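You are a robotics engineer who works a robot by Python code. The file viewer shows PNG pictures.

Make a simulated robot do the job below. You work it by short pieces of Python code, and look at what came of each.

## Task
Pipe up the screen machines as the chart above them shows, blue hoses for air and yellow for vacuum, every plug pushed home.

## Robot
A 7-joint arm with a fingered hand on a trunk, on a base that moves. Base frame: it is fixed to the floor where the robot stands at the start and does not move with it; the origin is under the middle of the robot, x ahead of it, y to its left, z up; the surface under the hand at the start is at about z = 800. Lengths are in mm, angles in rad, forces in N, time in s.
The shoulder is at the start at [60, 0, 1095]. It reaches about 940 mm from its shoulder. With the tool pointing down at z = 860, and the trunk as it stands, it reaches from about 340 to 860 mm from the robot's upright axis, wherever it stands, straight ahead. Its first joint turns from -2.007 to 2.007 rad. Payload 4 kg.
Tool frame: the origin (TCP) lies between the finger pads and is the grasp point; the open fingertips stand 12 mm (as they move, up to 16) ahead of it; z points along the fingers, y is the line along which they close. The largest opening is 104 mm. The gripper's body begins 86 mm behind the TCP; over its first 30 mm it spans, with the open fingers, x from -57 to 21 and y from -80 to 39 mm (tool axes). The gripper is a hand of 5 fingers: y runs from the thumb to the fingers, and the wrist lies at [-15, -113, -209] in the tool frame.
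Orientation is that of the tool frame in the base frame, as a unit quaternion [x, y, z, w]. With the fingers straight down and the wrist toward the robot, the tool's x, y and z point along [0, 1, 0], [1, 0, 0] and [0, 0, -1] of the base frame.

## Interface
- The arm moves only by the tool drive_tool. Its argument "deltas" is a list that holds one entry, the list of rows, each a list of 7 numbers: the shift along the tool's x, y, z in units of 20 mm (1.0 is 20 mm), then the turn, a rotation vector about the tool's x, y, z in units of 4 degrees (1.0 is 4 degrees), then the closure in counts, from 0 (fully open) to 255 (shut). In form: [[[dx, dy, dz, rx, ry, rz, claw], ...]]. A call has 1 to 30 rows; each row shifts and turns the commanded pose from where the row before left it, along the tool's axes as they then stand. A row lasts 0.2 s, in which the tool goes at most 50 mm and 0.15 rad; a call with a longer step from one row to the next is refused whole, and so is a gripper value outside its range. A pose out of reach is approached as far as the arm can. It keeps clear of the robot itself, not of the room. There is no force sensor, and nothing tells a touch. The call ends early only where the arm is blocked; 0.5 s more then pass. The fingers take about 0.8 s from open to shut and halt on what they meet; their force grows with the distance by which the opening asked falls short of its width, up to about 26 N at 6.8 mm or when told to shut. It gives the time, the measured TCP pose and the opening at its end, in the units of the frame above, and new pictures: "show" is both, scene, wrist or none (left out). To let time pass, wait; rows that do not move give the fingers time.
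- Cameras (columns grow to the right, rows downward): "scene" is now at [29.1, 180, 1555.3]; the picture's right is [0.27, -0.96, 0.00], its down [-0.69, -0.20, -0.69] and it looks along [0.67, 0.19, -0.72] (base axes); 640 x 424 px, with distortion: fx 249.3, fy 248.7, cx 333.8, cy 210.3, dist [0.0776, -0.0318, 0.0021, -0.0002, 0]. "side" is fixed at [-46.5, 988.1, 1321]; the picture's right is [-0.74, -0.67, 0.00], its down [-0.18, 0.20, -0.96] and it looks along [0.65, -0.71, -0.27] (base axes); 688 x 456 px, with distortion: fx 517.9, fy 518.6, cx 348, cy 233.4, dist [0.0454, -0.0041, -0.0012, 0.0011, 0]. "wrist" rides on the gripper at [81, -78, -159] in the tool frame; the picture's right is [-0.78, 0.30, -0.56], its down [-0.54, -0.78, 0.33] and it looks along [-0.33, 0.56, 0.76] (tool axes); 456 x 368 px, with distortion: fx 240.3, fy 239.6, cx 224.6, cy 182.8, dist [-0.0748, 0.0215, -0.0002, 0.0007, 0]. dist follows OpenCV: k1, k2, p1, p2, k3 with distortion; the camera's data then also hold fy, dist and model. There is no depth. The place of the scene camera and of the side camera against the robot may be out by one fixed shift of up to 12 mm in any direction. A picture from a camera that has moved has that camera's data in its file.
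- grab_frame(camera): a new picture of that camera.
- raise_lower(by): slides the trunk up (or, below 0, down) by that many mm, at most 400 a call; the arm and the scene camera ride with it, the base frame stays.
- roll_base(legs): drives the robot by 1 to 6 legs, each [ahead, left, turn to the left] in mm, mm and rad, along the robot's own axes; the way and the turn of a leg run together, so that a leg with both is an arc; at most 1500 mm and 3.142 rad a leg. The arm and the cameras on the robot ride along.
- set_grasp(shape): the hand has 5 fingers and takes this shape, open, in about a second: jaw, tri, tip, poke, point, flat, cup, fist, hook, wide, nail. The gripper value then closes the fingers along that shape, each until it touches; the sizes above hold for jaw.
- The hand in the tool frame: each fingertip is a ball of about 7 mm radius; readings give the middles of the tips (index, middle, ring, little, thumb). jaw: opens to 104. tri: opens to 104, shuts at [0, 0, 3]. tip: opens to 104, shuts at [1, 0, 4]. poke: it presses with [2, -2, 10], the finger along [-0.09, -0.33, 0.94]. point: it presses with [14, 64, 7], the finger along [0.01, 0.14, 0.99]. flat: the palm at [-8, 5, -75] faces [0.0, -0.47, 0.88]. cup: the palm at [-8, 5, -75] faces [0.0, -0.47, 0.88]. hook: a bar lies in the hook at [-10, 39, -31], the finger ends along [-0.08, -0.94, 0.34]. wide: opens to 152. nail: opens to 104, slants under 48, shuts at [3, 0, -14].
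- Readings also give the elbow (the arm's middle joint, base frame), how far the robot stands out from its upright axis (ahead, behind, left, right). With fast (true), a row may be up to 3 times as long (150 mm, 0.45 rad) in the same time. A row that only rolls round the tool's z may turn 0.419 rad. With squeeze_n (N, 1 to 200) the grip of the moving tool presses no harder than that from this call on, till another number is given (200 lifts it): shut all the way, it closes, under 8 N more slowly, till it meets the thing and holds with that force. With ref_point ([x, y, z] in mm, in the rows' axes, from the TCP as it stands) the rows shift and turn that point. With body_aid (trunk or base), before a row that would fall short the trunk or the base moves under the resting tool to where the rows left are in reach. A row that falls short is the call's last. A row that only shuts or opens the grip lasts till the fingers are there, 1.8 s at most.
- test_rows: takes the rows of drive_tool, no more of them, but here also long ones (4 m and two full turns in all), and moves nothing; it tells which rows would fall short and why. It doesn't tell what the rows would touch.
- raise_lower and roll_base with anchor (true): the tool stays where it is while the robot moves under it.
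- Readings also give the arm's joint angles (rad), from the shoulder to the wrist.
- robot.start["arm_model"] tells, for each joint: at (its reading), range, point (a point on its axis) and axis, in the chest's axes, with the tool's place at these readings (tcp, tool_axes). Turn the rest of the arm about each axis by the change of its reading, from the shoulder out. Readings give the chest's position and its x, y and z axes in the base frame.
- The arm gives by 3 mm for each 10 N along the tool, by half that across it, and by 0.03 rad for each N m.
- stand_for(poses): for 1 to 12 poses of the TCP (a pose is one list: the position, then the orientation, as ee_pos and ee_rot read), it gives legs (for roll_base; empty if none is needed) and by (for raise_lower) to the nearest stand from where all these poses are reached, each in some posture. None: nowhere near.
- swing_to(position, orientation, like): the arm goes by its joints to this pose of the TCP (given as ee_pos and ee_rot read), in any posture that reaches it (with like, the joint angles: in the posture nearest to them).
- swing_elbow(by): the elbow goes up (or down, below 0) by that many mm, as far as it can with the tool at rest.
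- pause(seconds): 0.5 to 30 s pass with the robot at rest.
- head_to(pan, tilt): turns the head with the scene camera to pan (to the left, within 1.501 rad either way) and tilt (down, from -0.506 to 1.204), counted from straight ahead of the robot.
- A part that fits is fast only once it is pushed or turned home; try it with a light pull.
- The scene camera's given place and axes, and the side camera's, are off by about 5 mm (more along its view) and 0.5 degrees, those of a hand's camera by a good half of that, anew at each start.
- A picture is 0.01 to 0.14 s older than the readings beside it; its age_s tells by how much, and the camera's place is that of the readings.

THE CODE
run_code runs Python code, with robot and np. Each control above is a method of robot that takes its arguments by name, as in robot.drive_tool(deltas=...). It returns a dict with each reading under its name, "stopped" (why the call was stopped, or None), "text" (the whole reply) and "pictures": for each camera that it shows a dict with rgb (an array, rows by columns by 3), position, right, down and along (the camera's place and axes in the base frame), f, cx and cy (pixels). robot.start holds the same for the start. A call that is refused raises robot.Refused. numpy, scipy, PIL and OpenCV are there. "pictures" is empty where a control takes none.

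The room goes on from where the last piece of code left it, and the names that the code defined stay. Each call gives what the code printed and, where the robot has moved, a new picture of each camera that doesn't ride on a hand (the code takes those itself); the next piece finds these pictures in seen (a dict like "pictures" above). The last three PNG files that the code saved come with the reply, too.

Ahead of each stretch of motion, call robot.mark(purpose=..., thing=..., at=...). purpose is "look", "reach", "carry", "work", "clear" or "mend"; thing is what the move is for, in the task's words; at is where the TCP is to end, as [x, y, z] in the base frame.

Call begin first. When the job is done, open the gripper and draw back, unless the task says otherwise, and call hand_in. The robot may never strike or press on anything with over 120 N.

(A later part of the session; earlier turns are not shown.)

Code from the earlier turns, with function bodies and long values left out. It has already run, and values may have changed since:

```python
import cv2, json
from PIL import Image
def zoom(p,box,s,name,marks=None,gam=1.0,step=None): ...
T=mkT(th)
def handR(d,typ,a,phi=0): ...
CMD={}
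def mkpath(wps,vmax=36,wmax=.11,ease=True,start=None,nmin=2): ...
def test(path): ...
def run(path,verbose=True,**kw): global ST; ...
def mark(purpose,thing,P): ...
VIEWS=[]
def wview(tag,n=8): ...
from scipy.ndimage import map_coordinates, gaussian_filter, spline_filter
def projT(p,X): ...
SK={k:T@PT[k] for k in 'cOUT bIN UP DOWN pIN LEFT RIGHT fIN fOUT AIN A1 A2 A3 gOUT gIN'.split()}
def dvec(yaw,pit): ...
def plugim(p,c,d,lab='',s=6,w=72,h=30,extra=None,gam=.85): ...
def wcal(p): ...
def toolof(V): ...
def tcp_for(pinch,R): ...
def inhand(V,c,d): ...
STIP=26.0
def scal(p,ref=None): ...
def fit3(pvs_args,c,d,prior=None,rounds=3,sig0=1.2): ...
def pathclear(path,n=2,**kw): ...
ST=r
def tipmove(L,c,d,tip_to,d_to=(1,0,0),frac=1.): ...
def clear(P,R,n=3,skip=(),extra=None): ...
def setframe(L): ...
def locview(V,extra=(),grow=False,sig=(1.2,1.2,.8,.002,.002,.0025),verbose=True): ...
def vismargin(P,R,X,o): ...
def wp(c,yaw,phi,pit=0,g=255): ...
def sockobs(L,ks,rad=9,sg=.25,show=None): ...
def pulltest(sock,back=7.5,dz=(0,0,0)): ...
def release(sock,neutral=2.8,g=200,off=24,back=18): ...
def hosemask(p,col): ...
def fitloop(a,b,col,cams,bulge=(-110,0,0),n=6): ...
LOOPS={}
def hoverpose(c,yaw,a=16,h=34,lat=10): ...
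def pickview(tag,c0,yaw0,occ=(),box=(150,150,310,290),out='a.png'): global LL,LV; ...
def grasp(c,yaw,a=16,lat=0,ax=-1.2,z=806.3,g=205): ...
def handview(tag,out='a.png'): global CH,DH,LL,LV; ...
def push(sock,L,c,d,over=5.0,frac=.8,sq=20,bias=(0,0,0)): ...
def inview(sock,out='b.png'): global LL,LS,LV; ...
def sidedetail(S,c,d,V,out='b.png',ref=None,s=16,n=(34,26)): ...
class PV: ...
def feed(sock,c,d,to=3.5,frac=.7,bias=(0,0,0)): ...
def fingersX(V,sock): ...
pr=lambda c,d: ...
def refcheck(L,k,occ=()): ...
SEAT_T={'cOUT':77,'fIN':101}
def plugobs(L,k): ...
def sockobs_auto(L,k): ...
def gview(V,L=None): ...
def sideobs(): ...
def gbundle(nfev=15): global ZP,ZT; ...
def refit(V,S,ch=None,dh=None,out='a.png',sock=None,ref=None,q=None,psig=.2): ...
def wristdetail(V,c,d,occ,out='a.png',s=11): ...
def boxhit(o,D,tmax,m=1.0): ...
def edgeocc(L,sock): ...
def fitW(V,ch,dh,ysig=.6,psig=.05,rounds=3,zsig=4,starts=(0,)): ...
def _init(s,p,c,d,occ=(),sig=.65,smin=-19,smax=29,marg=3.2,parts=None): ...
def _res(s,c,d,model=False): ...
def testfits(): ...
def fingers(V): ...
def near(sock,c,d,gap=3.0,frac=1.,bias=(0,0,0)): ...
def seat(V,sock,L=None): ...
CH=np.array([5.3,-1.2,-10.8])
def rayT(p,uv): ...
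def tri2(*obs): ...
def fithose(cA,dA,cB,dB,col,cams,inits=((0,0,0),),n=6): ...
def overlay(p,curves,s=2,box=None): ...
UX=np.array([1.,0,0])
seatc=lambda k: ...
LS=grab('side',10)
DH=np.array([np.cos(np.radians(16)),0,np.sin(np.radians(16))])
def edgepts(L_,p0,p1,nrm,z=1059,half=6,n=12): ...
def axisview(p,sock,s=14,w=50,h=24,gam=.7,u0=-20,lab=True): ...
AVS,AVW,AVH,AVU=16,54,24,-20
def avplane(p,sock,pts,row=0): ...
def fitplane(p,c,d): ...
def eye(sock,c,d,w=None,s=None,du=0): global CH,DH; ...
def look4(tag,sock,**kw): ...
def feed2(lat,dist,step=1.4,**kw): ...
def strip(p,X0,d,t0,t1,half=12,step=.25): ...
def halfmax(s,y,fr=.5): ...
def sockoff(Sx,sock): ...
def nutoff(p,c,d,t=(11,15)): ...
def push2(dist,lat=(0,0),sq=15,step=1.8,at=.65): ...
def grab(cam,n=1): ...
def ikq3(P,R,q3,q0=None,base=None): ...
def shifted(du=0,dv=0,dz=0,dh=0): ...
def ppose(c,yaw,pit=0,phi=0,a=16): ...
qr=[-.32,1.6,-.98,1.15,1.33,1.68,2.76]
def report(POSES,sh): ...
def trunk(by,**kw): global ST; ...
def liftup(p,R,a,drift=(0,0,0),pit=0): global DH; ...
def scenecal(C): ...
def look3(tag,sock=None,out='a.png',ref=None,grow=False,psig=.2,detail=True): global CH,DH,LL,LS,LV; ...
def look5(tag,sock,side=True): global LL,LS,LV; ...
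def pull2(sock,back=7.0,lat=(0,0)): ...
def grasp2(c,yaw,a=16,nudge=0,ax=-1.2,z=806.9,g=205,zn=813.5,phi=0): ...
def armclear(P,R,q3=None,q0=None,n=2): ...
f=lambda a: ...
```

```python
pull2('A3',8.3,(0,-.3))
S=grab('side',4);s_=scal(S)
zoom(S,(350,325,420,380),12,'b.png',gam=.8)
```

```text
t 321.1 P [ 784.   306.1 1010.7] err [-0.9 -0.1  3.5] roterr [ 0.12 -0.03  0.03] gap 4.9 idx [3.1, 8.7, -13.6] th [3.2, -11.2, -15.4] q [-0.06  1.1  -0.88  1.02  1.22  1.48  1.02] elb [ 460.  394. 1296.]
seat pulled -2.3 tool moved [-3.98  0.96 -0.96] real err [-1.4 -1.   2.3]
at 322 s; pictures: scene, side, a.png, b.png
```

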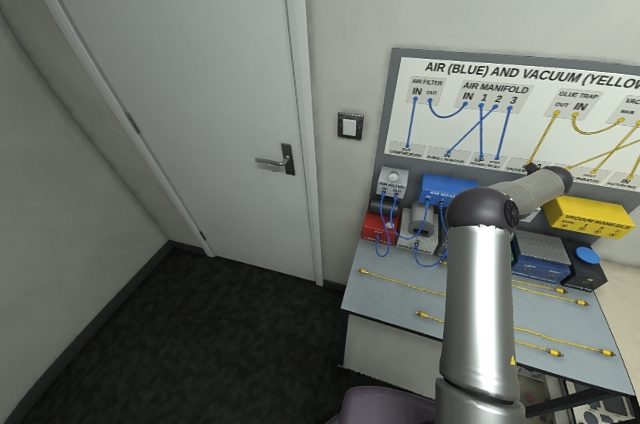

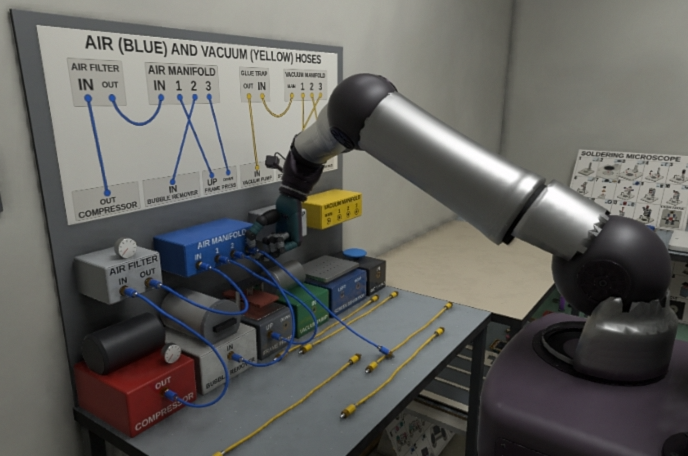

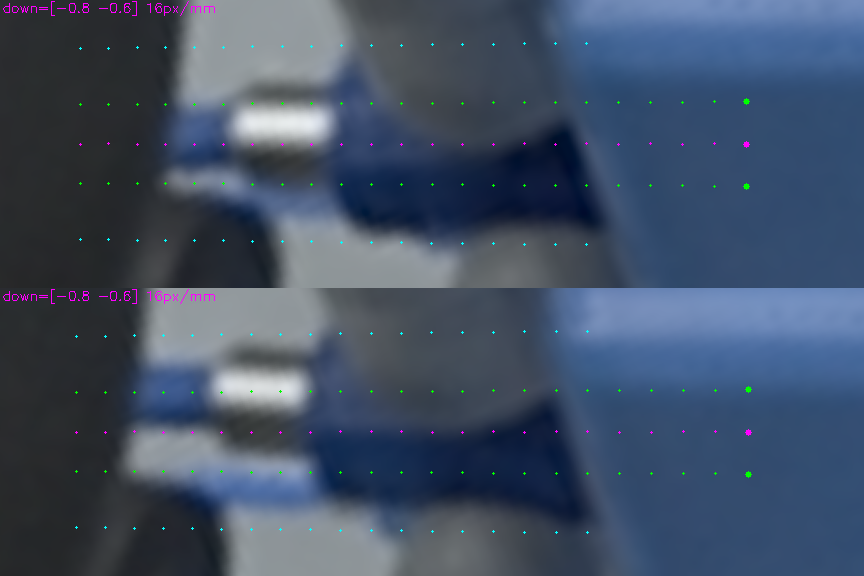

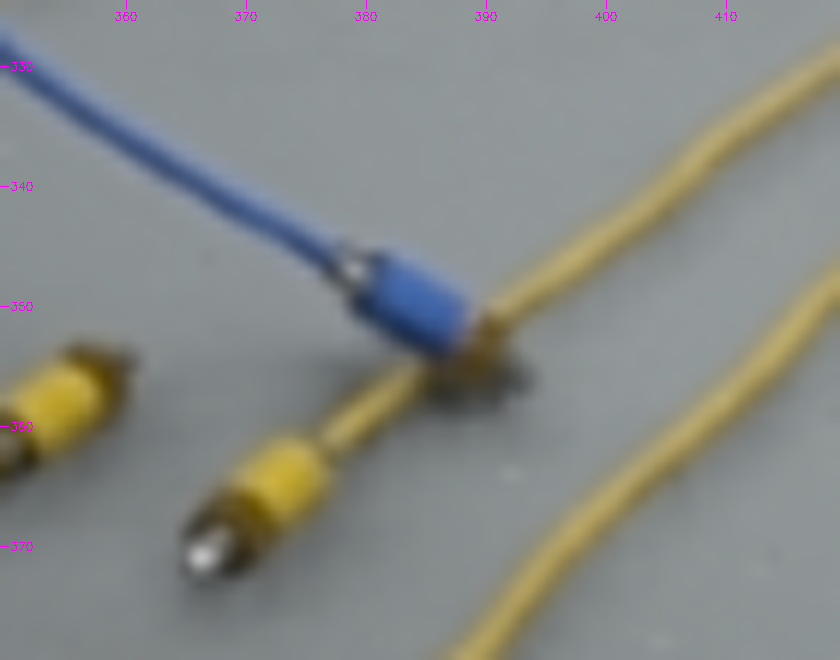

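```python
LV=wview('A3_r',3);LL=locview(LV)
push2(9.0,(-.4,-.9),sq=17,step=1.5,at=.3);look5('A3_p4','A3')
```

```text
loc A3_r specks 11 matched 10 shift [ 0.11 -0.07 -0.05] [-0.01 -0.   -0.04] rms px 0.15
   offset [-1.52 -1.49 -0.15]
t 323.4 P [ 787.2  304.7 1009.1] err [-6.7 -1.1  2.8] roterr [ 0.12 -0.03  0.03] gap 5.5 idx [2.9, 9.7, -12.5] th [1.4, -10.7, -13.9] q [-0.04  1.12 -0.88  0.99  1.22  1.48  1.03] elb [ 464.  391. 1288.]
loc A3_p4 specks 9 matched 8 shift [-0.34 -0.1  -0.25] [ 0.02 -0.02  0.01] rms px 0.15
   offset [-1.69  0.25 -0.3 ]
real err [-7.1 -1.3  2.9] tip by in-hand [15.8  0.6 -0.1]
seat -1.22 inhand [ -2.7  -0.4 -12.4]
at 323 s; pictures: scene, side, a.png
```

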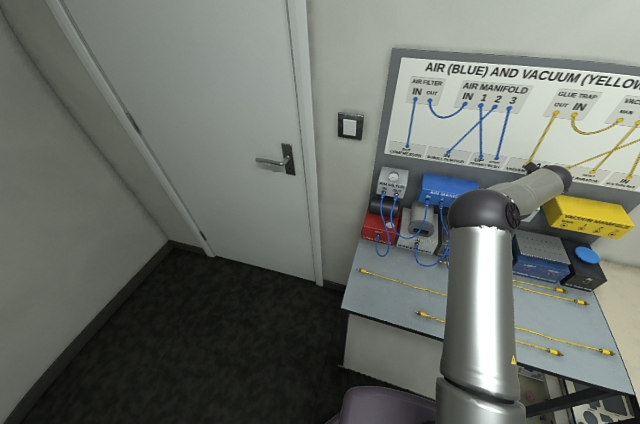

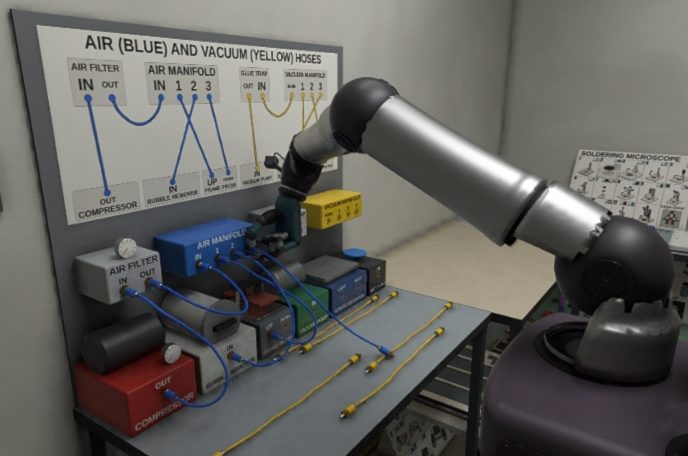

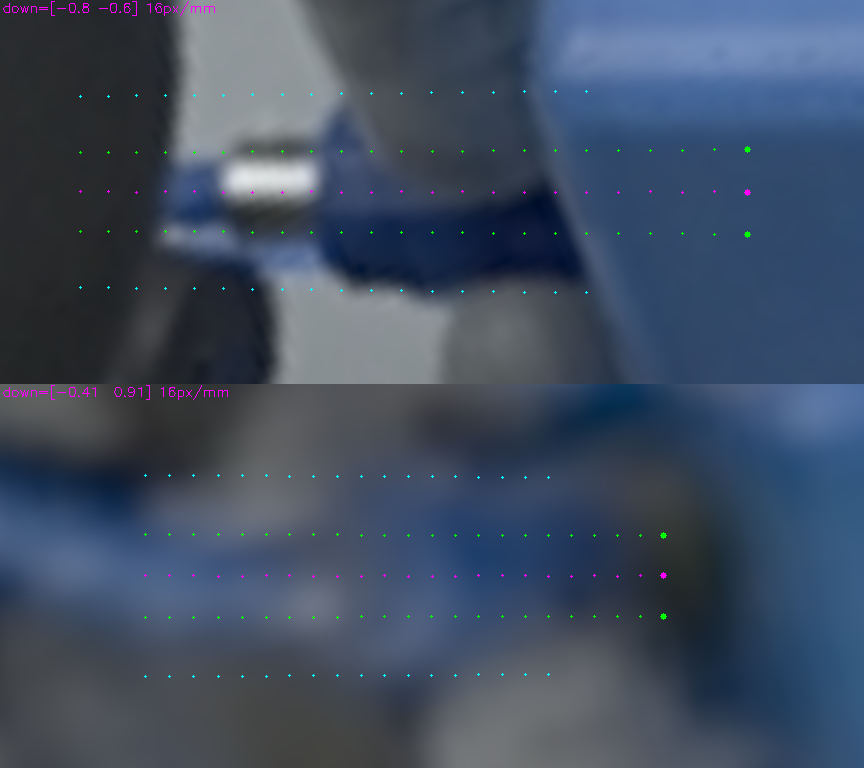

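```python
def ferrule(L_,k,verbose=False):
    """u of the ferrule's highlight (middle, ends) relative to the socket, parallax removed; seated is about -29"""
    q=wcal(L_);oc=T@q['position'];X0=SK[k]+[-29,0,0];v=X0-oc;v/=np.linalg.norm(v);e2=np.cross(v,UX);e2/=np.linalg.norm(e2);n=np.cross(UX,e2);n*=-np.sign(n@v)
    t=np.arange(-42,-18,.1);s=np.arange(-4.5,4.6,.25)
    X=SK[k]+n*2.8+t[:,None,None]*UX+s[None,:,None]*e2;uv=projT(q,X.reshape(-1,3))
    if uv.min()<2 or uv[:,0].max()>453 or uv[:,1].max()>365: return None
    g=map_coordinates(L_['rgbf'][...,0],[uv[:,1],uv[:,0]],order=3).reshape(len(t),len(s))
    m=(t>-32)&(t<-27);j=g[m].mean(0).argmax();y=g[:,max(j-1,0):j+2].mean(1);i=np.argmax(y*m);hi=np.median(y[(t>t[i]-1.5)&(t<t[i]+1.5)])
    out=[]
    for sg in(-1,1):
        k_=i
        while 0<k_<len(t)-1 and y[k_]>(hi+45)/2: k_+=sg
        out.append(t[k_])
    return round(np.mean(out),2),round(out[1]-out[0],1),round(s[j],1),int(hi)
for V_ in VIEWS[-22:]:
    if V_['tag'][:2] in('A3','pu','A2'):
        L_=locview(V_,verbose=False);print(V_['tag'],{k:ferrule(L_,k) for k in('A3','A2','A1')})
```

```text
pull {'A3': (np.float64(-26.25), np.float64(13.1), np.float64(4.5), 115), 'A2': (np.float64(-27.8), np.float64(0.0), np.float64(-4.5), 13), 'A1': (np.float64(-29.55), np.float64(6.1), np.float64(-1.0), 171)}
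A2_14 {'A3': (np.float64(-25.4), np.float64(14.6), np.float64(4.5), 131), 'A2': (np.float64(-30.15), np.float64(7.1), np.float64(-3.5), 73), 'A1': (np.float64(-30.15), np.float64(6.3), np.float64(-2.0), 224)}
A2_3 {'A3': (np.float64(-27.1), np.float64(0.0), np.float64(-0.5), 27), 'A2': (np.float64(-30.5), np.float64(0.0), np.float64(-4.5), 43), 'A1': (np.float64(-30.1), np.float64(6.2), np.float64(-2.2), 234)}
A2_f {'A3': (np.float64(-30.9), np.float64(0.0), np.float64(-4.5), 30), 'A2': (np.float64(-36.7), np.float64(10.6), np.float64(-3.0), 74), 'A1': (np.float64(-22.65), np.float64(9.1), np.float64(-4.5), 52)}
A2_p {'A3': (np.float64(-32.0), np.float64(0.0), np.float64(-4.5), 7), 'A2': (np.float64(-30.4), np.float64(6.2), np.float64(-1.8), 186), 'A1': (np.float64(-26.8), np.float64(1.2), np.float64(-3.5), 28)}
A2_p2 {'A3': (np.float64(-31.9), np.float64(0.0), np.float64(-4.5), 8), 'A2': (np.float64(-29.75), np.float64(6.1), np.float64(-1.0), 203), 'A1': (np.float64(-32.0), np.float64(0.0), np.float64(-4.0), 23)}
pull {'A3': (np.float64(-27.1), np.float64(0.0), np.float64(-4.5), 10), 'A2': (np.float64(-29.8), np.float64(6.0), np.float64(-1.0), 197), 'A1': (np.float64(-31.1), np.float64(0.0), np.float64(-4.2), 24)}
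A3_14 {'A3': (np.float64(-25.2), np.float64(14.2), np.float64(-2.2), 65), 'A2': (np.float64(-29.3), np.float64(6.2), np.float64(-1.0), 238), 'A1': (np.float64(-29.5), np.float64(6.2), np.float64(-1.5), 224)}
A3_14b {'A3': (np.float64(-28.7), np.float64(7.0), np.float64(0.0), 64), 'A2': (np.float64(-29.35), np.float64(6.3), np.float64(-1.0), 232), 'A1': (np.float64(-29.45), np.float64(6.5), np.float64(-1.5), 223)}
A3_3 {'A3': (np.float64(-36.25), np.float64(11.5), np.float64(-4.5), 52), 'A2': (np.float64(-29.7), np.float64(6.2), np.float64(-1.0), 221), 'A1': (np.float64(-29.95), np.float64(6.3), np.float64(-1.2), 233)}
A3_f {'A3': (np.float64(-36.0), np.float64(12.0), np.float64(-4.5), 49), 'A2': (np.float64(-27.45), np.float64(2.9), np.float64(-1.8), 191), 'A1': (np.float64(-29.35), np.float64(6.3), np.float64(-2.0), 223)}
A3_p {'A3': (np.float64(-30.5), np.float64(6.4), np.float64(-2.5), 217), 'A2': (np.float64(-28.3), np.float64(0.0), np.float64(-3.8), 22), 'A1': (np.float64(-29.6), np.float64(6.2), np.float64(-2.2), 236)}
A3_p2 {'A3': (np.float64(-30.1), np.float64(6.2), np.float64(-1.0), 201), 'A2': (np.float64(-31.6), np.float64(0.0), np.float64(-4.2), 25), 'A1': (np.float64(-30.1), np.float64(6.4), np.float64(-1.8), 225)}
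A3_p3 {'A3': (np.float64(-28.95), np.float64(6.3), np.float64(-1.2), 213), 'A2': (np.float64(-31.9), np.float64(0.0), np.float64(-4.5), 25), 'A1': (np.float64(-29.1), np.float64(6.6), np.float64(-2.5), 226)}
pull {'A3': (np.float64(-30.45), np.float64(5.9), np.float64(-2.8), 195), 'A2': (np.float64(-31.0), np.float64(0.0), np.float64(-4.5), 26), 'A1': (np.float64(-30.45), np.float64(6.3), np.float64(-1.5), 231)}
A3_r {'A3': (np.float64(-30.4), np.float64(6.0), np.float64(-3.0), 191), 'A2': (np.float64(-31.6), np.float64(0.0), np.float64(-4.5), 24), 'A1': (np.float64(-30.45), np.float64(6.3), np.float64(-1.8), 224)}
A3_p4 {'A3': (np.float64(-29.8), np.float64(6.0), np.float64(-1.0), 199), 'A2': (np.float64(-29.7), np.float64(0.0), np.float64(-4.0), 22), 'A1': (np.float64(-30.0), np.float64(6.4), np.float64(-2.0), 217)}
at 323 s; pictures: none, as the robot has not moved
```

```python
def depth(L_,sock):
    o={}
    for k in [sock]+list(SEAT_T):
        f=ferrule(L_,k)
        if f and 5.3<f[1]<7.2 and f[3]>110: o[k]=float(f[0])
    print('ferrule u (seated about -29.7):',o)
def look5(tag,sock,side=True):
    global LV,LS,LL
    LV=wview(tag,3);LS=grab('side',3);LV['S']=LS;LL=locview(LV,verbose=True)
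    Image.fromarray(np.vstack([axisview(p,sock,s=AVS,w=AVW,h=AVH,gam=gm,u0=AVU) for p,gm in((wcal(LL),.7),(scal(LS),.55))])).save('a.png')
    P,R=toolof(LL);print('real err',np.round(P-CMD['P'],1),'tip by in-hand',np.round(P+R@(CH+DH*STIP)-SK[sock],1))
    a,_,c,d=seat(LV,sock,LL);print('seat',a,'inhand',np.round(inhand(LL,c,d)[0],1));depth(LL,sock)
def pull2(sock,back=7.0,lat=(0,0),**kw):
    La=LL;P1=CMD['P'].copy();R1=CMD['R'];l=np.array([0,lat[0],lat[1]])
    a0=axisview(wcal(LL),sock,s=AVS,w=AVW,h=18,gam=.7,u0=AVU)
    run([(P1-[t,0,0]+l*min(1,t/(back*.6)),R1,255) for t in(back*.35,back*.7,back)],**kw)
    V=wview('pull',2);b,Lb,cb,db=seat(V,sock)
    print('seat pulled',b,'tool moved',np.round(toolof(Lb)[0]-toolof(La)[0],2),'real err',np.round(toolof(Lb)[0]-CMD['P'],1));depth(Lb,sock)
    Image.fromarray(np.vstack([a0,axisview(wcal(Lb),sock,s=AVS,w=AVW,h=18,gam=.7,u0=AVU)])).save('a.png')
pull2('A3',10.5,(0,0))
S=grab('side',4);s_=scal(S)
o_,r_=rayT(s_,(384.2,349.8))
for z in (815,820,825): print(z,np.round(o_+r_*(z-o_[2])/r_[2],1))
o_,r_=rayT(s_,(392.5,356.3));print('tip',np.round(o_+r_*(802.7-o_[2])/r_[2],1))
```

```text
t 324.4 P [ 784.5  304.5 1009.5] err [ 1.1 -1.3  3.2] roterr [ 0.21 -0.41 -0.04] gap 5.6 idx [2.9, 8.0, -12.4] th [3.8, -11.5, -14.8] q [-0.07  1.11 -0.91  1.03  1.24  1.48  1.  ] elb [ 464.  400. 1292.]
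seat pulled -1.85 tool moved [-2.63  0.47 -0.16] real err [ 0.7 -0.9  2.7]
ferrule u (seated about -29.7): {'A3': -29.95, 'cOUT': -29.7, 'fOUT': -29.55, 'AIN': -29.65, 'A1': -30.15}
815 [550.4 172.4 815. ]
820 [545.7 180.4 820. ]
825 [541.1 188.4 825. ]
tip [534.5 166.1 802.7]
at 325 s; pictures: scene, side, a.png
```

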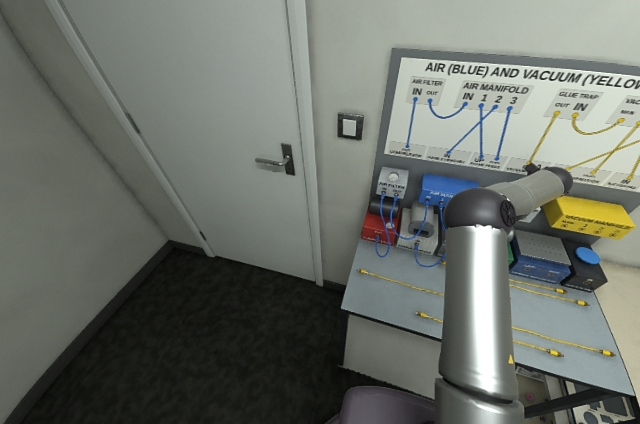

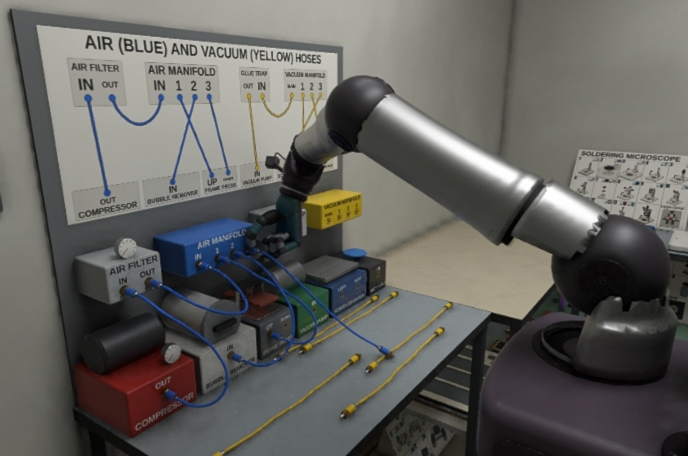

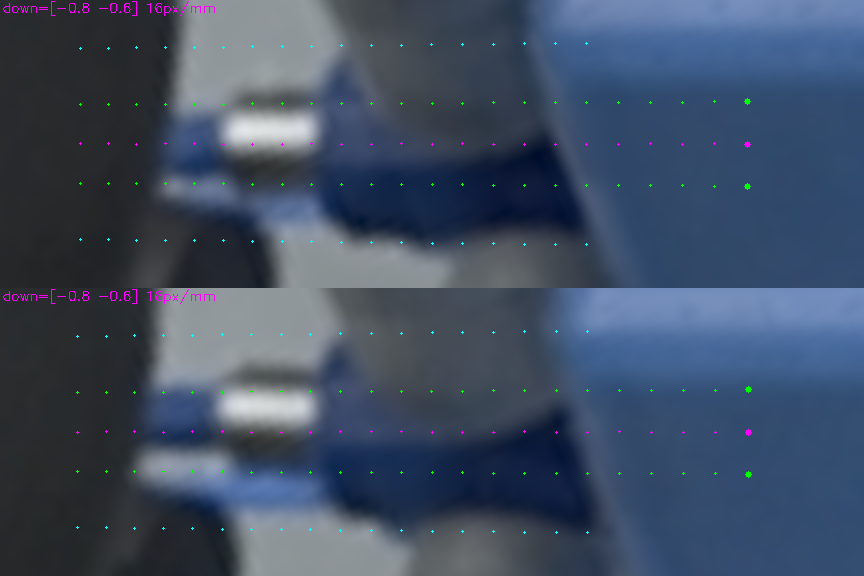

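```python
SEAT_T['A3']=ST['time']
c0=np.array([550,174,816.]);d0=dvec(np.radians(-153),np.radians(-36))
c,d,sd_,e=fit3([(s_,[])],c0,d0,prior=lambda c,d:[((c+d*23.5)[2]-802.7)/.5,(c[2]-816.5)/1.5],rounds=4)
print(np.round(c,1),np.round(np.degrees([np.arctan2(d[1],d[0]),np.arcsin(d[2])]),1),e)
Image.fromarray(plugim(s_,c,d,s=8,w=80,h=50)).save('a.png')
for yaw in (-153,-140,-130):
  for phi in (0,15,30):
    P_,R_=ppose(c,yaw,-36,phi)
    print(yaw,phi,[(q3,np.round(ikq3(P_,R_,q3,qr)[0][[4,5,6]],2).tolist()) for q3 in (-.9,-1.2,-1.5)],clear(P_,R_,1),armclear(P_,R_,-1.2,qr,1))
```

```text
[549.3 177.3 816.7] [-140.9  -36.6] [6.1]
-153 0 [(-0.9, [1.32, 1.68, 2.75]), (-1.2, [1.61, 1.92, 2.72]), (-1.5, [1.94, 2.18, 2.78])] [(7.2, 'iTip', 'table')] [(135.3, 'U-A1')]
-153 15 [(-0.9, [1.45, 1.42, 2.72]), (-1.2, [1.72, 1.71, 2.72]), (-1.5, [2.06, 2.02, 2.83])] [(5.8, 'iTip', 'table')] [(144.8, 'U-A1')]
-153 30 [(-0.9, [1.64, 1.18, 2.66]), (-1.2, [1.89, 1.51, 2.73]), (-1.5, [2.22, 1.86, 2.91])] [(1.5, 'iDIP', 'table')] [(150.5, 'U-A1')]
-140 0 [(-0.9, [1.2, 1.71, 2.63]), (-1.2, [1.48, 1.93, 2.58]), (-1.5, [1.79, 2.17, 2.6])] [(7.2, 'iTip', 'table')] [(128.4, 'U-A1')]
-140 15 [(-0.9, [1.33, 1.46, 2.59]), (-1.2, [1.61, 1.74, 2.56]), (-1.5, [1.93, 2.03, 2.63])] [(5.8, 'iTip', 'table')] [(140.3, 'U-A1')]
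-140 30 [(-0.9, [1.54, 1.23, 2.51]), (-1.2, [1.79, 1.56, 2.54]), (-1.5, [2.13, 1.91, 2.69])] [(1.5, 'iDIP', 'table')] [(148.9, 'U-A1')]
-130 0 [(-0.9, [1.11, 1.72, 2.54]), (-1.2, [1.38, 1.93, 2.47]), (-1.5, [1.69, 2.15, 2.46])] [(7.2, 'iTip', 'table')] [(121.5, 'U-A1')]
-130 15 [(-0.9, [1.25, 1.49, 2.49]), (-1.2, [1.52, 1.75, 2.44]), (-1.5, [1.84, 2.03, 2.48])] [(5.8, 'iTip', 'table')] [(136.0, 'U-A1')]
-130 30 [(-0.9, [1.46, 1.27, 2.4]), (-1.2, [1.72, 1.58, 2.4]), (-1.5, [2.05, 1.93, 2.52])] [(1.5, 'iDIP', 'table')] [(147.3, 'U-A1')]
at 325 s; pictures: a.png
```

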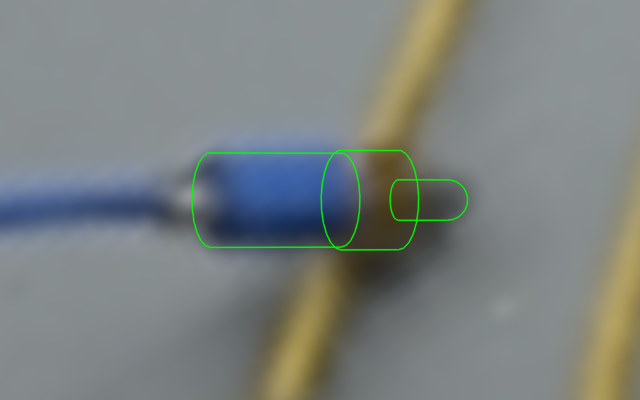

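```python
cB,dB=c.copy(),dvec(np.radians(-145),np.radians(-36))
hb=fithose(seatc('A3'),UX,cB,dB,'B',[s_],inits=((0,0,0),));print(np.round(hb[::6]));LOOPS['B5']=(hb[:54],2.5)
Rg=handR(dB,'A',16,8);Pg=tcp_for(cB-dB*1.5,Rg);Ph=Pg-Rg[:,2]*16+[0,0,16]-Rg[:,1]*4
mark('clear','let go of the plug in air manifold 3',CMD['P']+[-20,-25,15])
W=release('A3',neutral=2.0);W[1]=(W[1][0]+[0,0,8],W[1][1],200)
Rm=handR(dvec(np.radians(-70),np.radians(-14)),'A',16,34)
path=mkpath(W+[((655,190,1010),Rm,200),(Ph+[6,-14,50],Rg,205),(Ph,Rg,205)],vmax=36,wmax=.125)
path=[(p,r,200 if i<len(path)-6 else 205) for i,(p,r,g) in enumerate(path)]
print(len(path),pathclear(path,4,extra=LOOPS));t=test(path);print(t)
if t.startswith('every') and pathclear(path,1,extra=LOOPS)[0][0]>1:
    mark('reach','free plug of the blue hose from air manifold 3',Pg)
    run(path)
    LV=wview('hoverB5R',5);LL=locview(LV,grow=True);q=wcal(LL);LS=grab('side',5)
    c,d,sd_,e=fit3([(q,fingers(LL)),(s_,[])],cB,dB,prior=lambda c,d:[((c+d*23.5)[2]-802.7)/1.],rounds=5,sig0=2)
    print(np.round(c,1),np.round(np.degrees([np.arctan2(d[1],d[0]),np.arcsin(d[2])]),1),np.round(sd_,2),e,'tip',np.round(c+d*23.5,1))
    Image.fromarray(np.hstack([plugim(q,c,d,s=6,w=80,h=50),plugim(scal(LS),c,d,s=6,w=80,h=50)])).save('a.png')
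    Image.fromarray(cv2.resize(LV['rgb'],None,fx=2,fy=2,interpolation=cv2.INTER_CUBIC)).save('b.png')
```

```text
[[ 767.  295. 1015.]
 [ 737.  294. 1010.]
 [ 713.  292.  998.]
 [ 693.  287.  981.]
 [ 675.  279.  962.]
 [ 657.  267.  939.]
 [ 639.  253.  914.]
 [ 620.  237.  888.]
 [ 600.  219.  863.]
 [ 578.  199.  842.]]
25 [(6.0, 'thIP', 'AM', 0), (17.1, 'iTip', 'B5', 1), (28.6, 'iTip', 'B5', 2), (30.0, 'rDIP', 'B5', 24)]
every row is in reach
fingertips at the last pose, as now bent (base frame): [[509.0, 255.0, 849.0], [519.0, 239.0, 885.0], [529.0, 247.0, 900.0], [537.0, 250.0, 910.0], [531.0, 226.0, 854.0]]
t 332.5 P [552.1 175.3 837.9] err [-1.1 -1.   1.9] roterr [-0.21  0.09 -0.25] gap 21.3 idx [2.6, 18.4, -14.5] th [2.0, -18.8, -15.4] q [ 0.02  1.32 -1.03  1.52  1.34  1.68  2.65] elb [ 487.  369. 1223.]
loc hoverB5R specks 17 matched 6 shift [ 1.02  0.75 -0.98] [ 0.01  0.   -0.16] rms px 0.14
   offset [-0.31 -0.23 -1.02]
[550.1 176.5 816.4] [-140.3  -36.9] [0.13 0.15 0.17 0.01 0.02] [8.0, 6.1] tip [535.7 164.4 802.3]
at 332 s; pictures: scene, side, a.png, b.png
```

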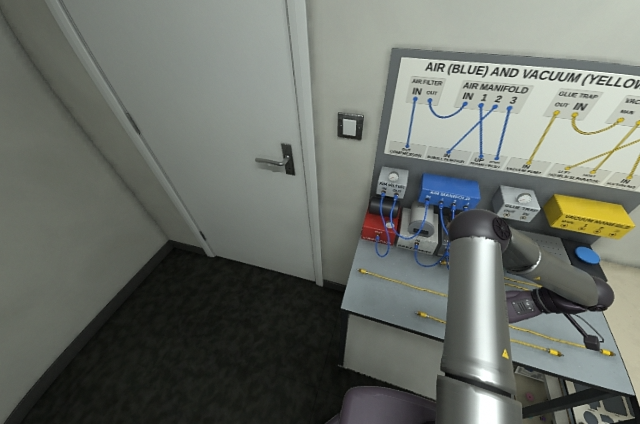

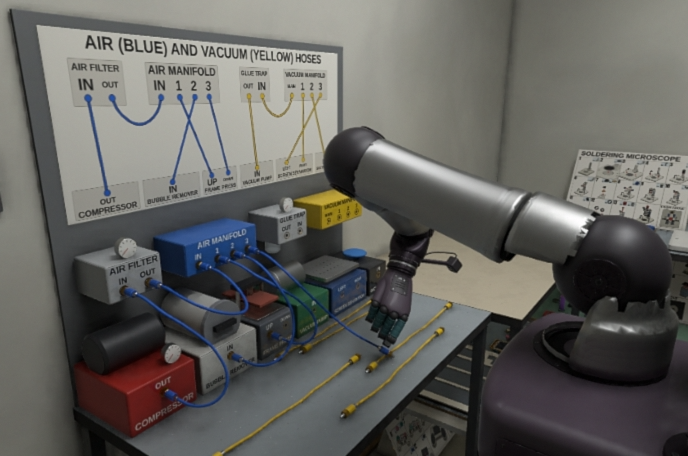

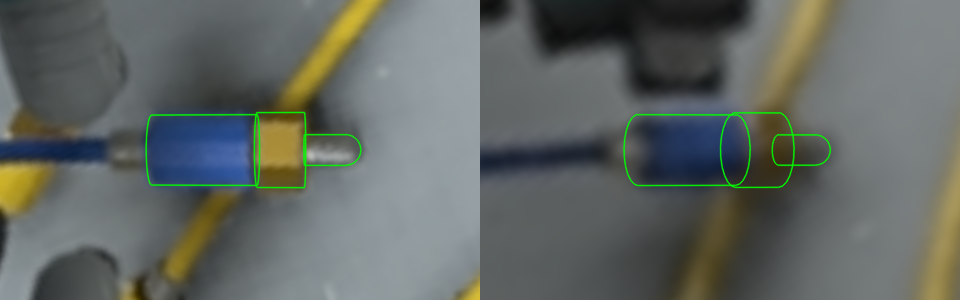

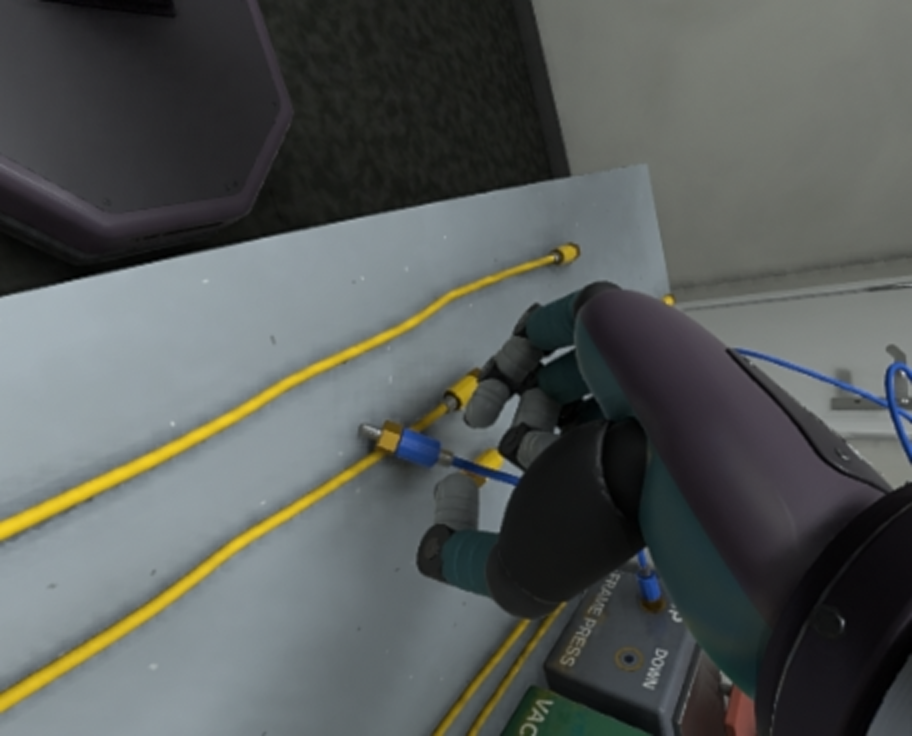

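```python
def grasp3(c,d,a=16,phi=2,ax=-2.0,dz=-1.8,g=205,drift=(0,0,0)):
    global DH
    setframe(LL);Rg=handR(d,'A',a,phi);Pg=tcp_for(c+d*ax+Rg[:,2]*dz,Rg)
    path=mkpath([(Pg-Rg[:,2]*11,Rg,g),(Pg,Rg,g)],vmax=10);print(pathclear(path,3,extra=LOOPS));t=test(path);print(t[:80])
    assert t.startswith('every')
    run(path+[(Pg,Rg,255)],squeeze_n=5);DH=np.array([np.cos(np.radians(a)),0,np.sin(np.radians(a))]);return Pg,Rg
p,R=grasp3(c,d,phi=4)
mark('carry','blue hose plug to frame press DOWN',SK['DOWN']-[30,-12,8])
liftup(p,R,16,drift=(6,0,0));c,d=handview('holdB5R')
```

```text
[(9.4, 'iTip', 'table', 5), (11.8, 'iTip', 'table', 4), (16.7, 'rDIP', 'B5', 3)]
every row is in reach
fingertips at the last pose, as now bent (base frame): [[5
t 335.2 P [556.6 181.6 807.7] err [-0.  -0.1  1.2] roterr [ 0.03 -0.09  0.3 ] gap 7.8 idx [4.5, 9.0, -14.5] th [3.1, -13.9, -16.3] q [ 0.06  1.41 -0.99  1.4   1.32  1.72  2.59] elb [ 497.  356. 1194.]
t 337.1 P [563.  182.  836.6] err [0.4 0.3 1.1] roterr [ 0.03 -0.09  0.3 ] gap 6.1 idx [4.0, 9.8, -13.0] th [3.1, -13.1, -14.7] q [ 0.04  1.36 -1.02  1.41  1.29  1.76  2.62] elb [ 490.  366. 1210.]
inhand [  4.6  -1.6 -10.7] [ 0.96  -0.056  0.276] [16.0] mid [  3.6  -1.6 -13.8] apart 23.0
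at 337 s; pictures: scene, side, a.png
```

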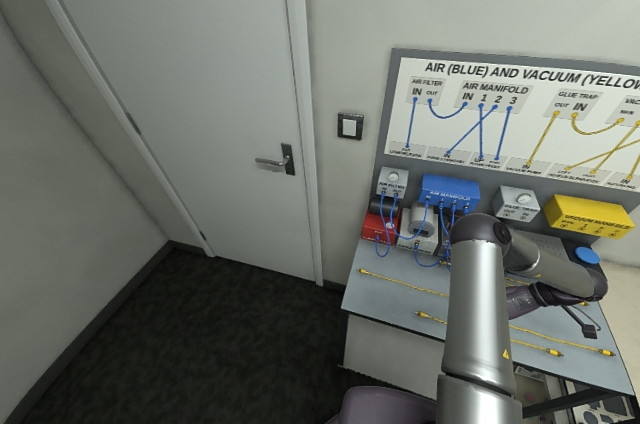

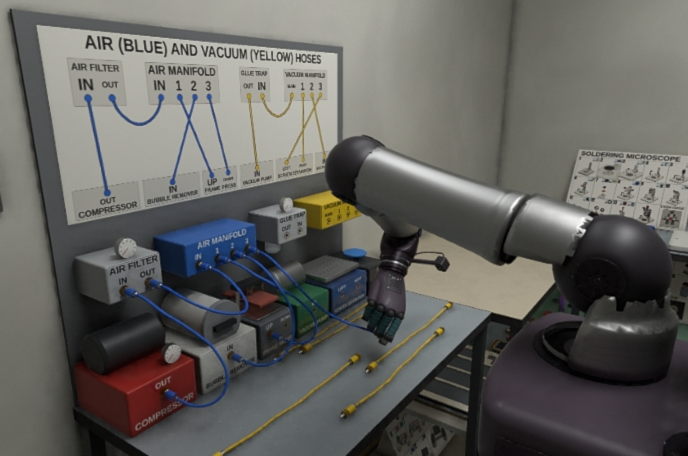

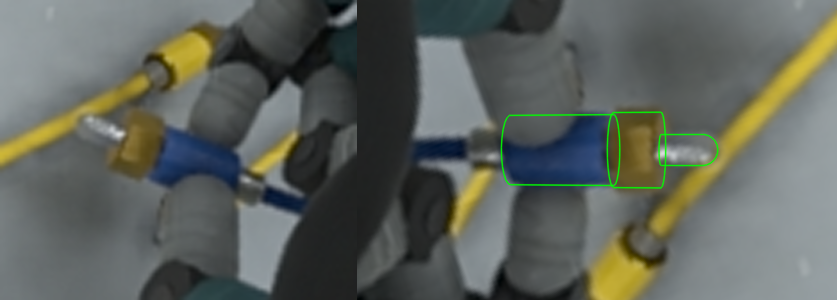

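```python
LOOPS.pop('B5',None)
sk=SK['DOWN']
W=[wp((595,163,865),-98,16,-18),wp((652,182,864),-46,42,-4),wp((686,232,854),-10,58),wp(sk-[STIP+13,0,0],0,62)]
path=mkpath(W,vmax=26,wmax=.125);print(len(path),pathclear(path,4,extra=LOOPS));t=test(path);print(t)
if t.startswith('every') and pathclear(path,1,extra=LOOPS)[0][0]>5:
    run(path,squeeze_n=12);c,d=look4('DOWN_13','DOWN')
```

```text
23 [(16.2, 'mPIP', 'table', 22), (17.6, 'mPIP', 'table', 21), (20.4, 'mPIP', 'table', 20), (24.5, 'mPIP', 'table', 19)]
every row is in reach
fingertips at the last pose, as now bent (base frame): [[661.0, 336.0, 843.0], [642.0, 305.0, 873.0], [624.0, 302.0, 876.0], [613.0, 299.0, 878.0], [660.0, 345.0, 864.0]]
t 342.1 P [698.9 267.  843.6] err [-0.3  2.6  0.1] roterr [0.16 0.02 0.11] gap 4.7 idx [3.8, 7.8, -13.6] th [3.2, -11.6, -15.0] q [-0.04  1.26 -0.82  1.37  1.42  1.26  0.62] elb [ 483.  390. 1240.]
loc DOWN_13 specks 15 matched 14 shift [-0.08 -0.04 -0.12] [ 0.    0.03 -0.08] rms px 0.16
   offset [ 0.61 -0.74 -0.09]
wrist inhand [ 4.3 -1.9 -9.5] [0.96  0.038 0.276] tip [-13.    1.8  -1.9] yaw,pit [-2.3 -4.9]
both inhand [ 4.3 -1.8 -9.4] [0.962 0.039 0.272] tip [-13.    1.7  -1.9] yaw,pit [-2.6 -4.8]
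sd [0.12 0.3  0.33 0.02 0.03] [9.9, 7.4] tips apart 19.5 mid [  3.5  -1.9 -14.3]
real err [-0.   1.7  0.6]
at 342 s; pictures: scene, side, c.png, a.png
```

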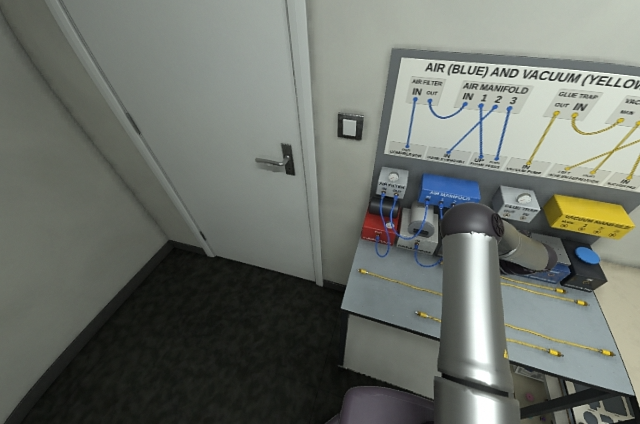

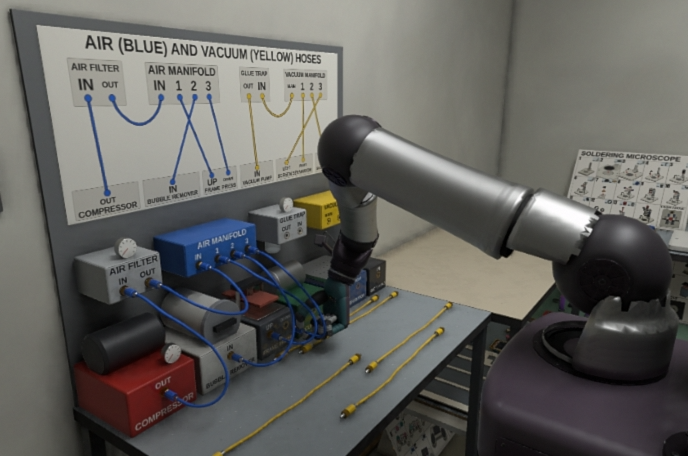

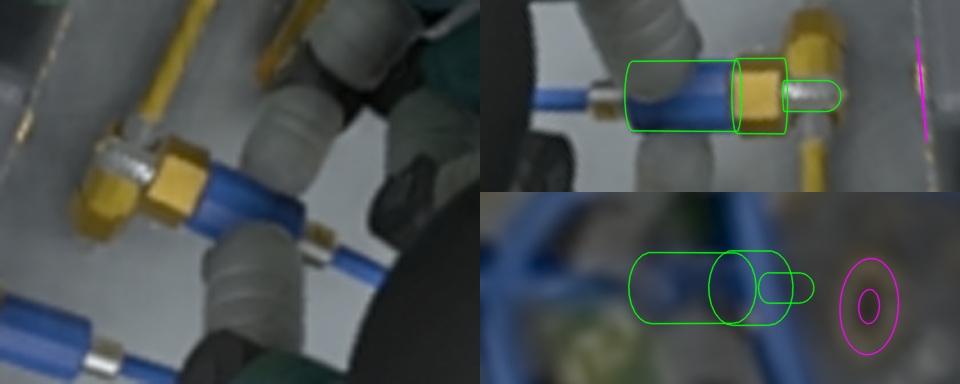

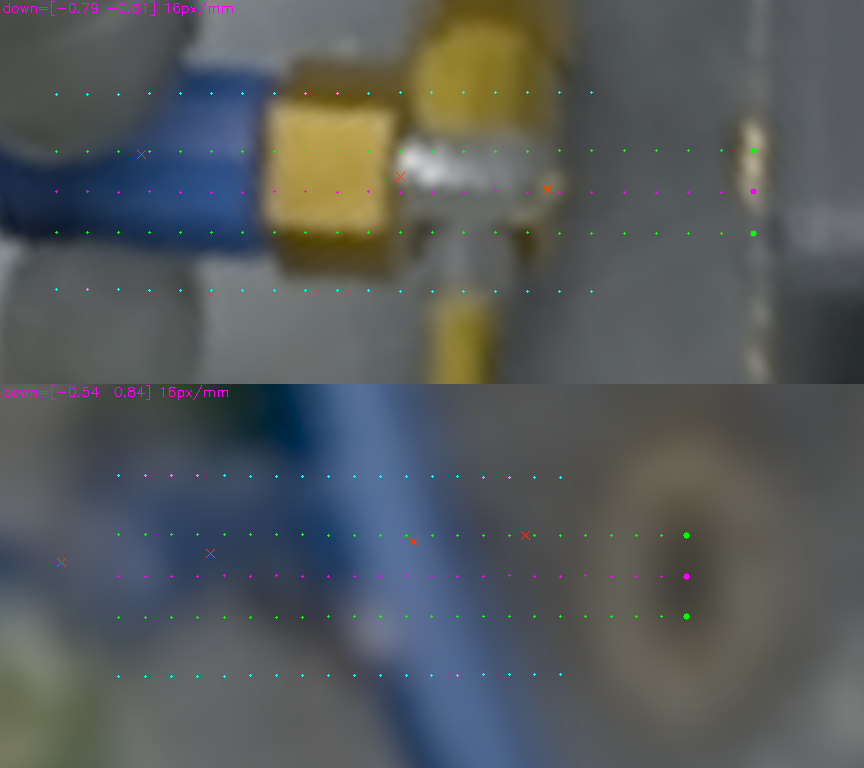

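```python
c,d=eye('DOWN',c,d,w=((-45,153),(480,176)))
mark('work','push the blue plug home in frame press DOWN',SK['DOWN']-[16,-10,6])
near('DOWN',c,d,gap=4,frac=.7,bias=(0,0,0));c,d=look4('DOWN_4','DOWN')
```

```text
eye tip [-12.9   2.3  -1.6] yaw,pit [-0.5 -3.5] inhand [ 4.4 -1.4 -9.7] [0.956 0.002 0.294]
[(15.8, 'mPIP', 'table', 2), (15.8, 'mPIP', 'table', 3)]
t 343.4 P [707.3 264.6 845.4] err [-1.   2.5  1.5] roterr [0.2  0.04 0.63] gap 4.7 idx [3.8, 7.8, -13.6] th [3.2, -11.6, -15.0] q [-0.02  1.27 -0.81  1.35  1.45  1.24  0.58] elb [ 485.  382. 1242.]
loc DOWN_4 specks 14 matched 13 shift [-0.03  0.09 -0.03] [-0.04  0.01 -0.03] rms px 0.12
   offset [ 0.26 -1.44 -0.06]
wrist inhand [ 3.9 -1.9 -8.4] [0.956 0.001 0.294] tip [-4.4  2.3  0.3] yaw,pit [ 0.3 -1. ]
both inhand [ 3.6 -1.6 -7.7] [ 0.959 -0.003  0.283] tip [-4.5  2.6 -0.1] yaw,pit [-0.2 -0.5]
sd [0.11 0.32 0.38 0.02 0.03] [7.7, 7.5] tips apart 19.5 mid [  3.5  -1.9 -14.3]
real err [-0.3  2.3  1.1]
at 343 s; pictures: scene, side, c.png, a.png
```

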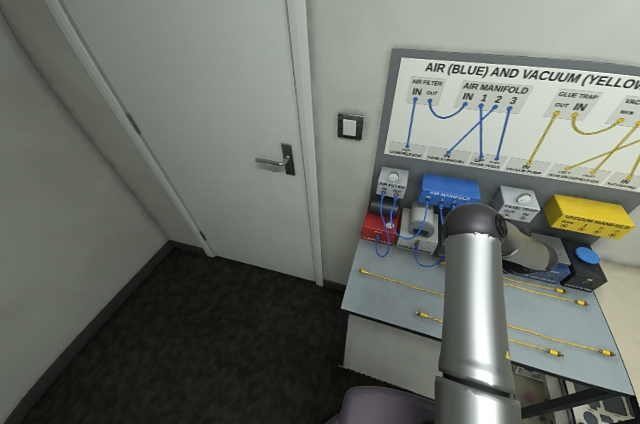

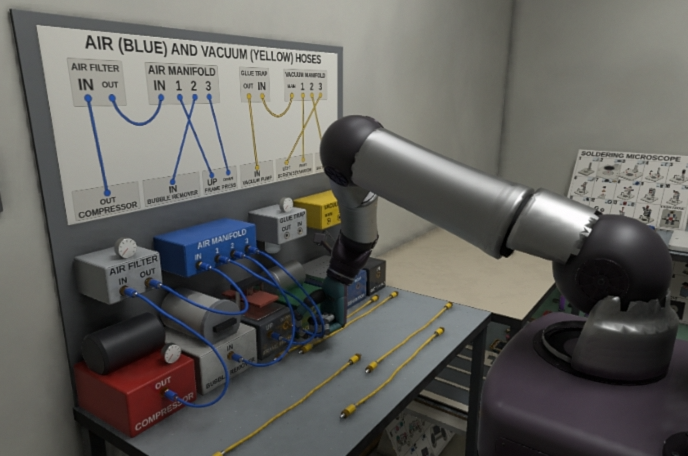

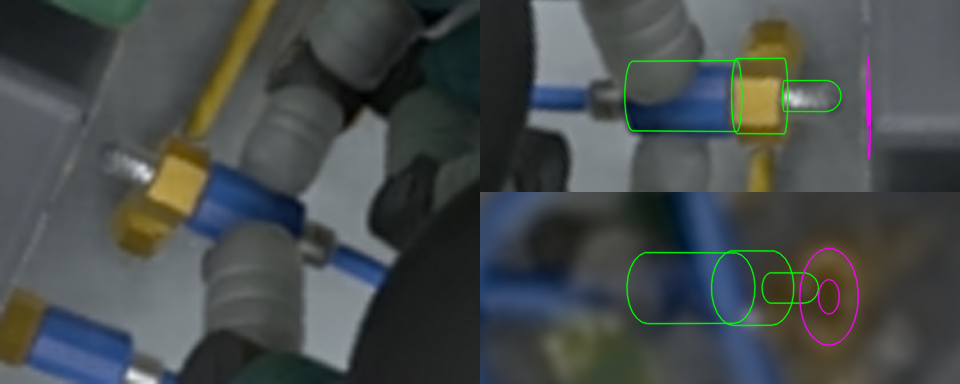

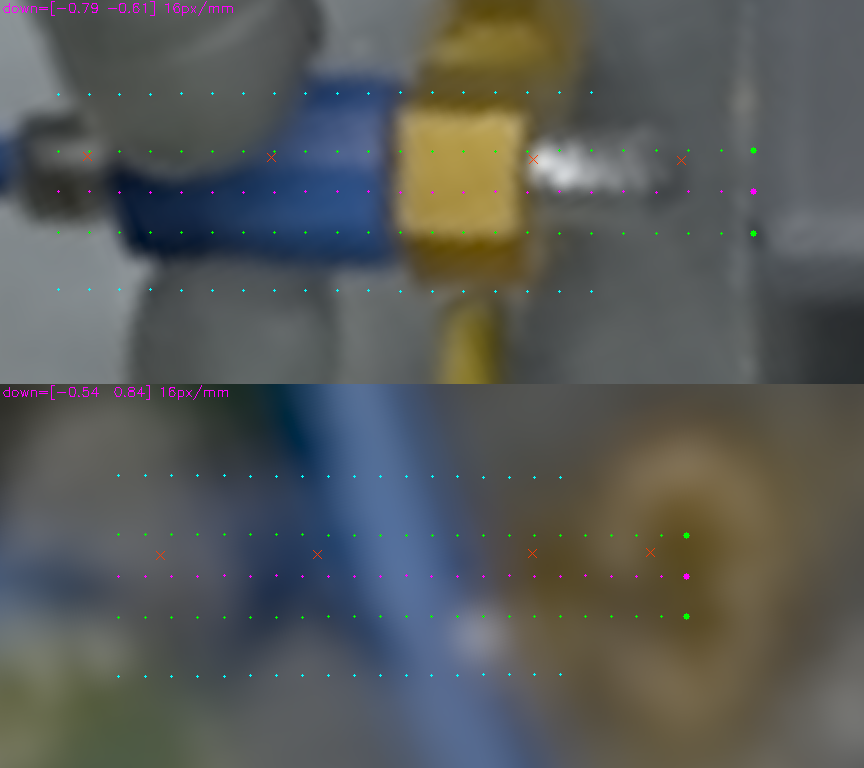

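```python
S=grab('side',16);S0=VIEWS[-2]['S']
def enh(p,sock,gain=3.0,ref=None):
    q=dict(scal(p));a=p['rgbf'] if ref is None else 100+(p['rgbf']-ref['rgbf'])*1.0
    g=cv2.GaussianBlur(a,(0,0),1.0);a=a+1.2*(a-g)
    uv=projT(q,SK[sock]-[12,0,0])[0].astype(int);m=a[uv[1]-8:uv[1]+8,uv[0]-10:uv[0]+10].mean()
    q['rgbf']=np.clip((a-m)*gain+125,0,255);q['rgb']=q['rgbf'].astype(np.uint8)
    return axisview(q,sock,s=AVS,w=AVW,h=AVH,gam=1,u0=AVU)
Image.fromarray(np.vstack([enh(S,'DOWN',4),enh(S,'DOWN',4,S0)])).save('a.png')
```

```text
at 343 s; pictures: a.png
```

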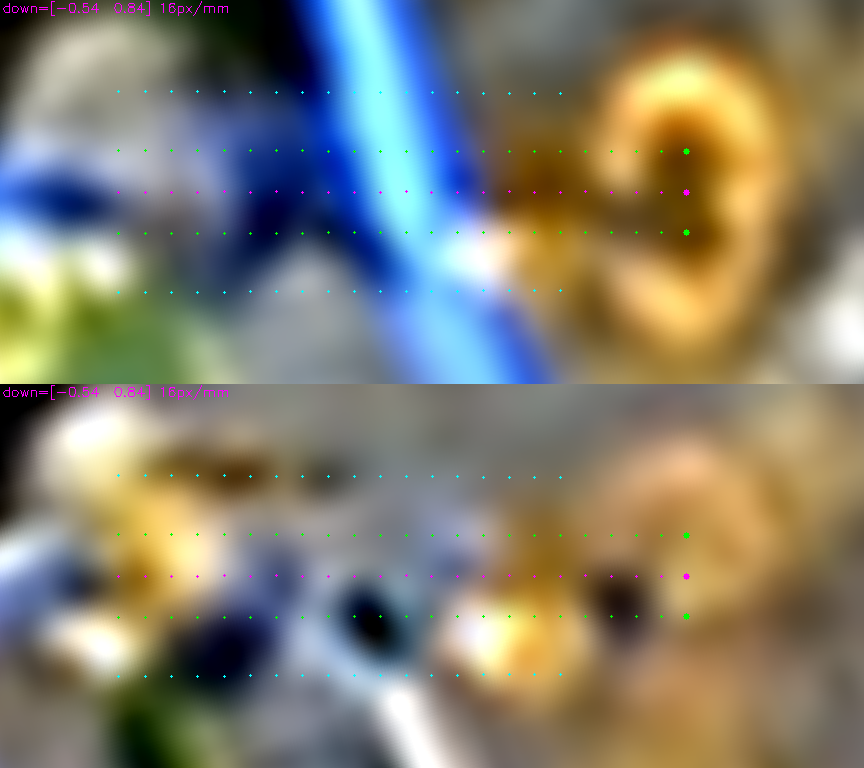

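```python
c,d=eye('DOWN',c,d,w=((60,167),(600,174)),s=((150,589),(620,604)))
def corr(sock,c,d,gap,frac=.6,bias=(0,0,0)):
    P1,R1=tipmove(LL,c,d,SK[sock]-[gap,0,0]+np.array(bias),frac=frac);return P1,R1
def feed3(sock,c,d,to=3.0,frac=.5,bias=(0,0,0),step=1.5):
    gap=(SK[sock]-(c+d*STIP))[0]-.6;P1,R1=corr(sock,c,d,gap,frac,bias);dist=gap+to+1;n=int(np.ceil(dist/step))
    print('shift',np.round(P1-CMD['P'],1));run([(P1,R1,255)]+[(P1+[t,0,0],R1,255) for t in np.linspace(0,dist,n+1)[1:]])
feed3('DOWN',c,d,to=2.6,frac=0,bias=(0,0,.3));look5('DOWN_f','DOWN')
```

```text
eye tip [-4.5 -0.3  2. ] yaw,pit [-1.6  0.8] inhand [  4.4  -1.9 -10.3] [ 0.968 -0.012  0.252]
shift [ 0.6  0.3 -1.7]
t 345.5 P [714.4 263.3 842.8] err [-2.   1.   0.6] roterr [0.24 0.12 0.27] gap 4.7 idx [3.8, 7.8, -13.6] th [2.1, -11.8, -15.0] q [-0.01  1.28 -0.8   1.31  1.44  1.24  0.61] elb [ 484.  381. 1237.]
loc DOWN_f specks 15 matched 13 shift [ 0.34 -0.57  0.48] [ 0.03  0.03 -0.05] rms px 0.1
   offset [ 0.42 -1.42  0.46]
real err [-1.1  1.3  0.3] tip by in-hand [ 2.9 -1.1 -0.6]
seat -7.19 inhand [  3.6  -3.1 -10.4]
ferrule u (seated about -29.7): {'bIN': -29.45}
at 345 s; pictures: scene, side, a.png
```

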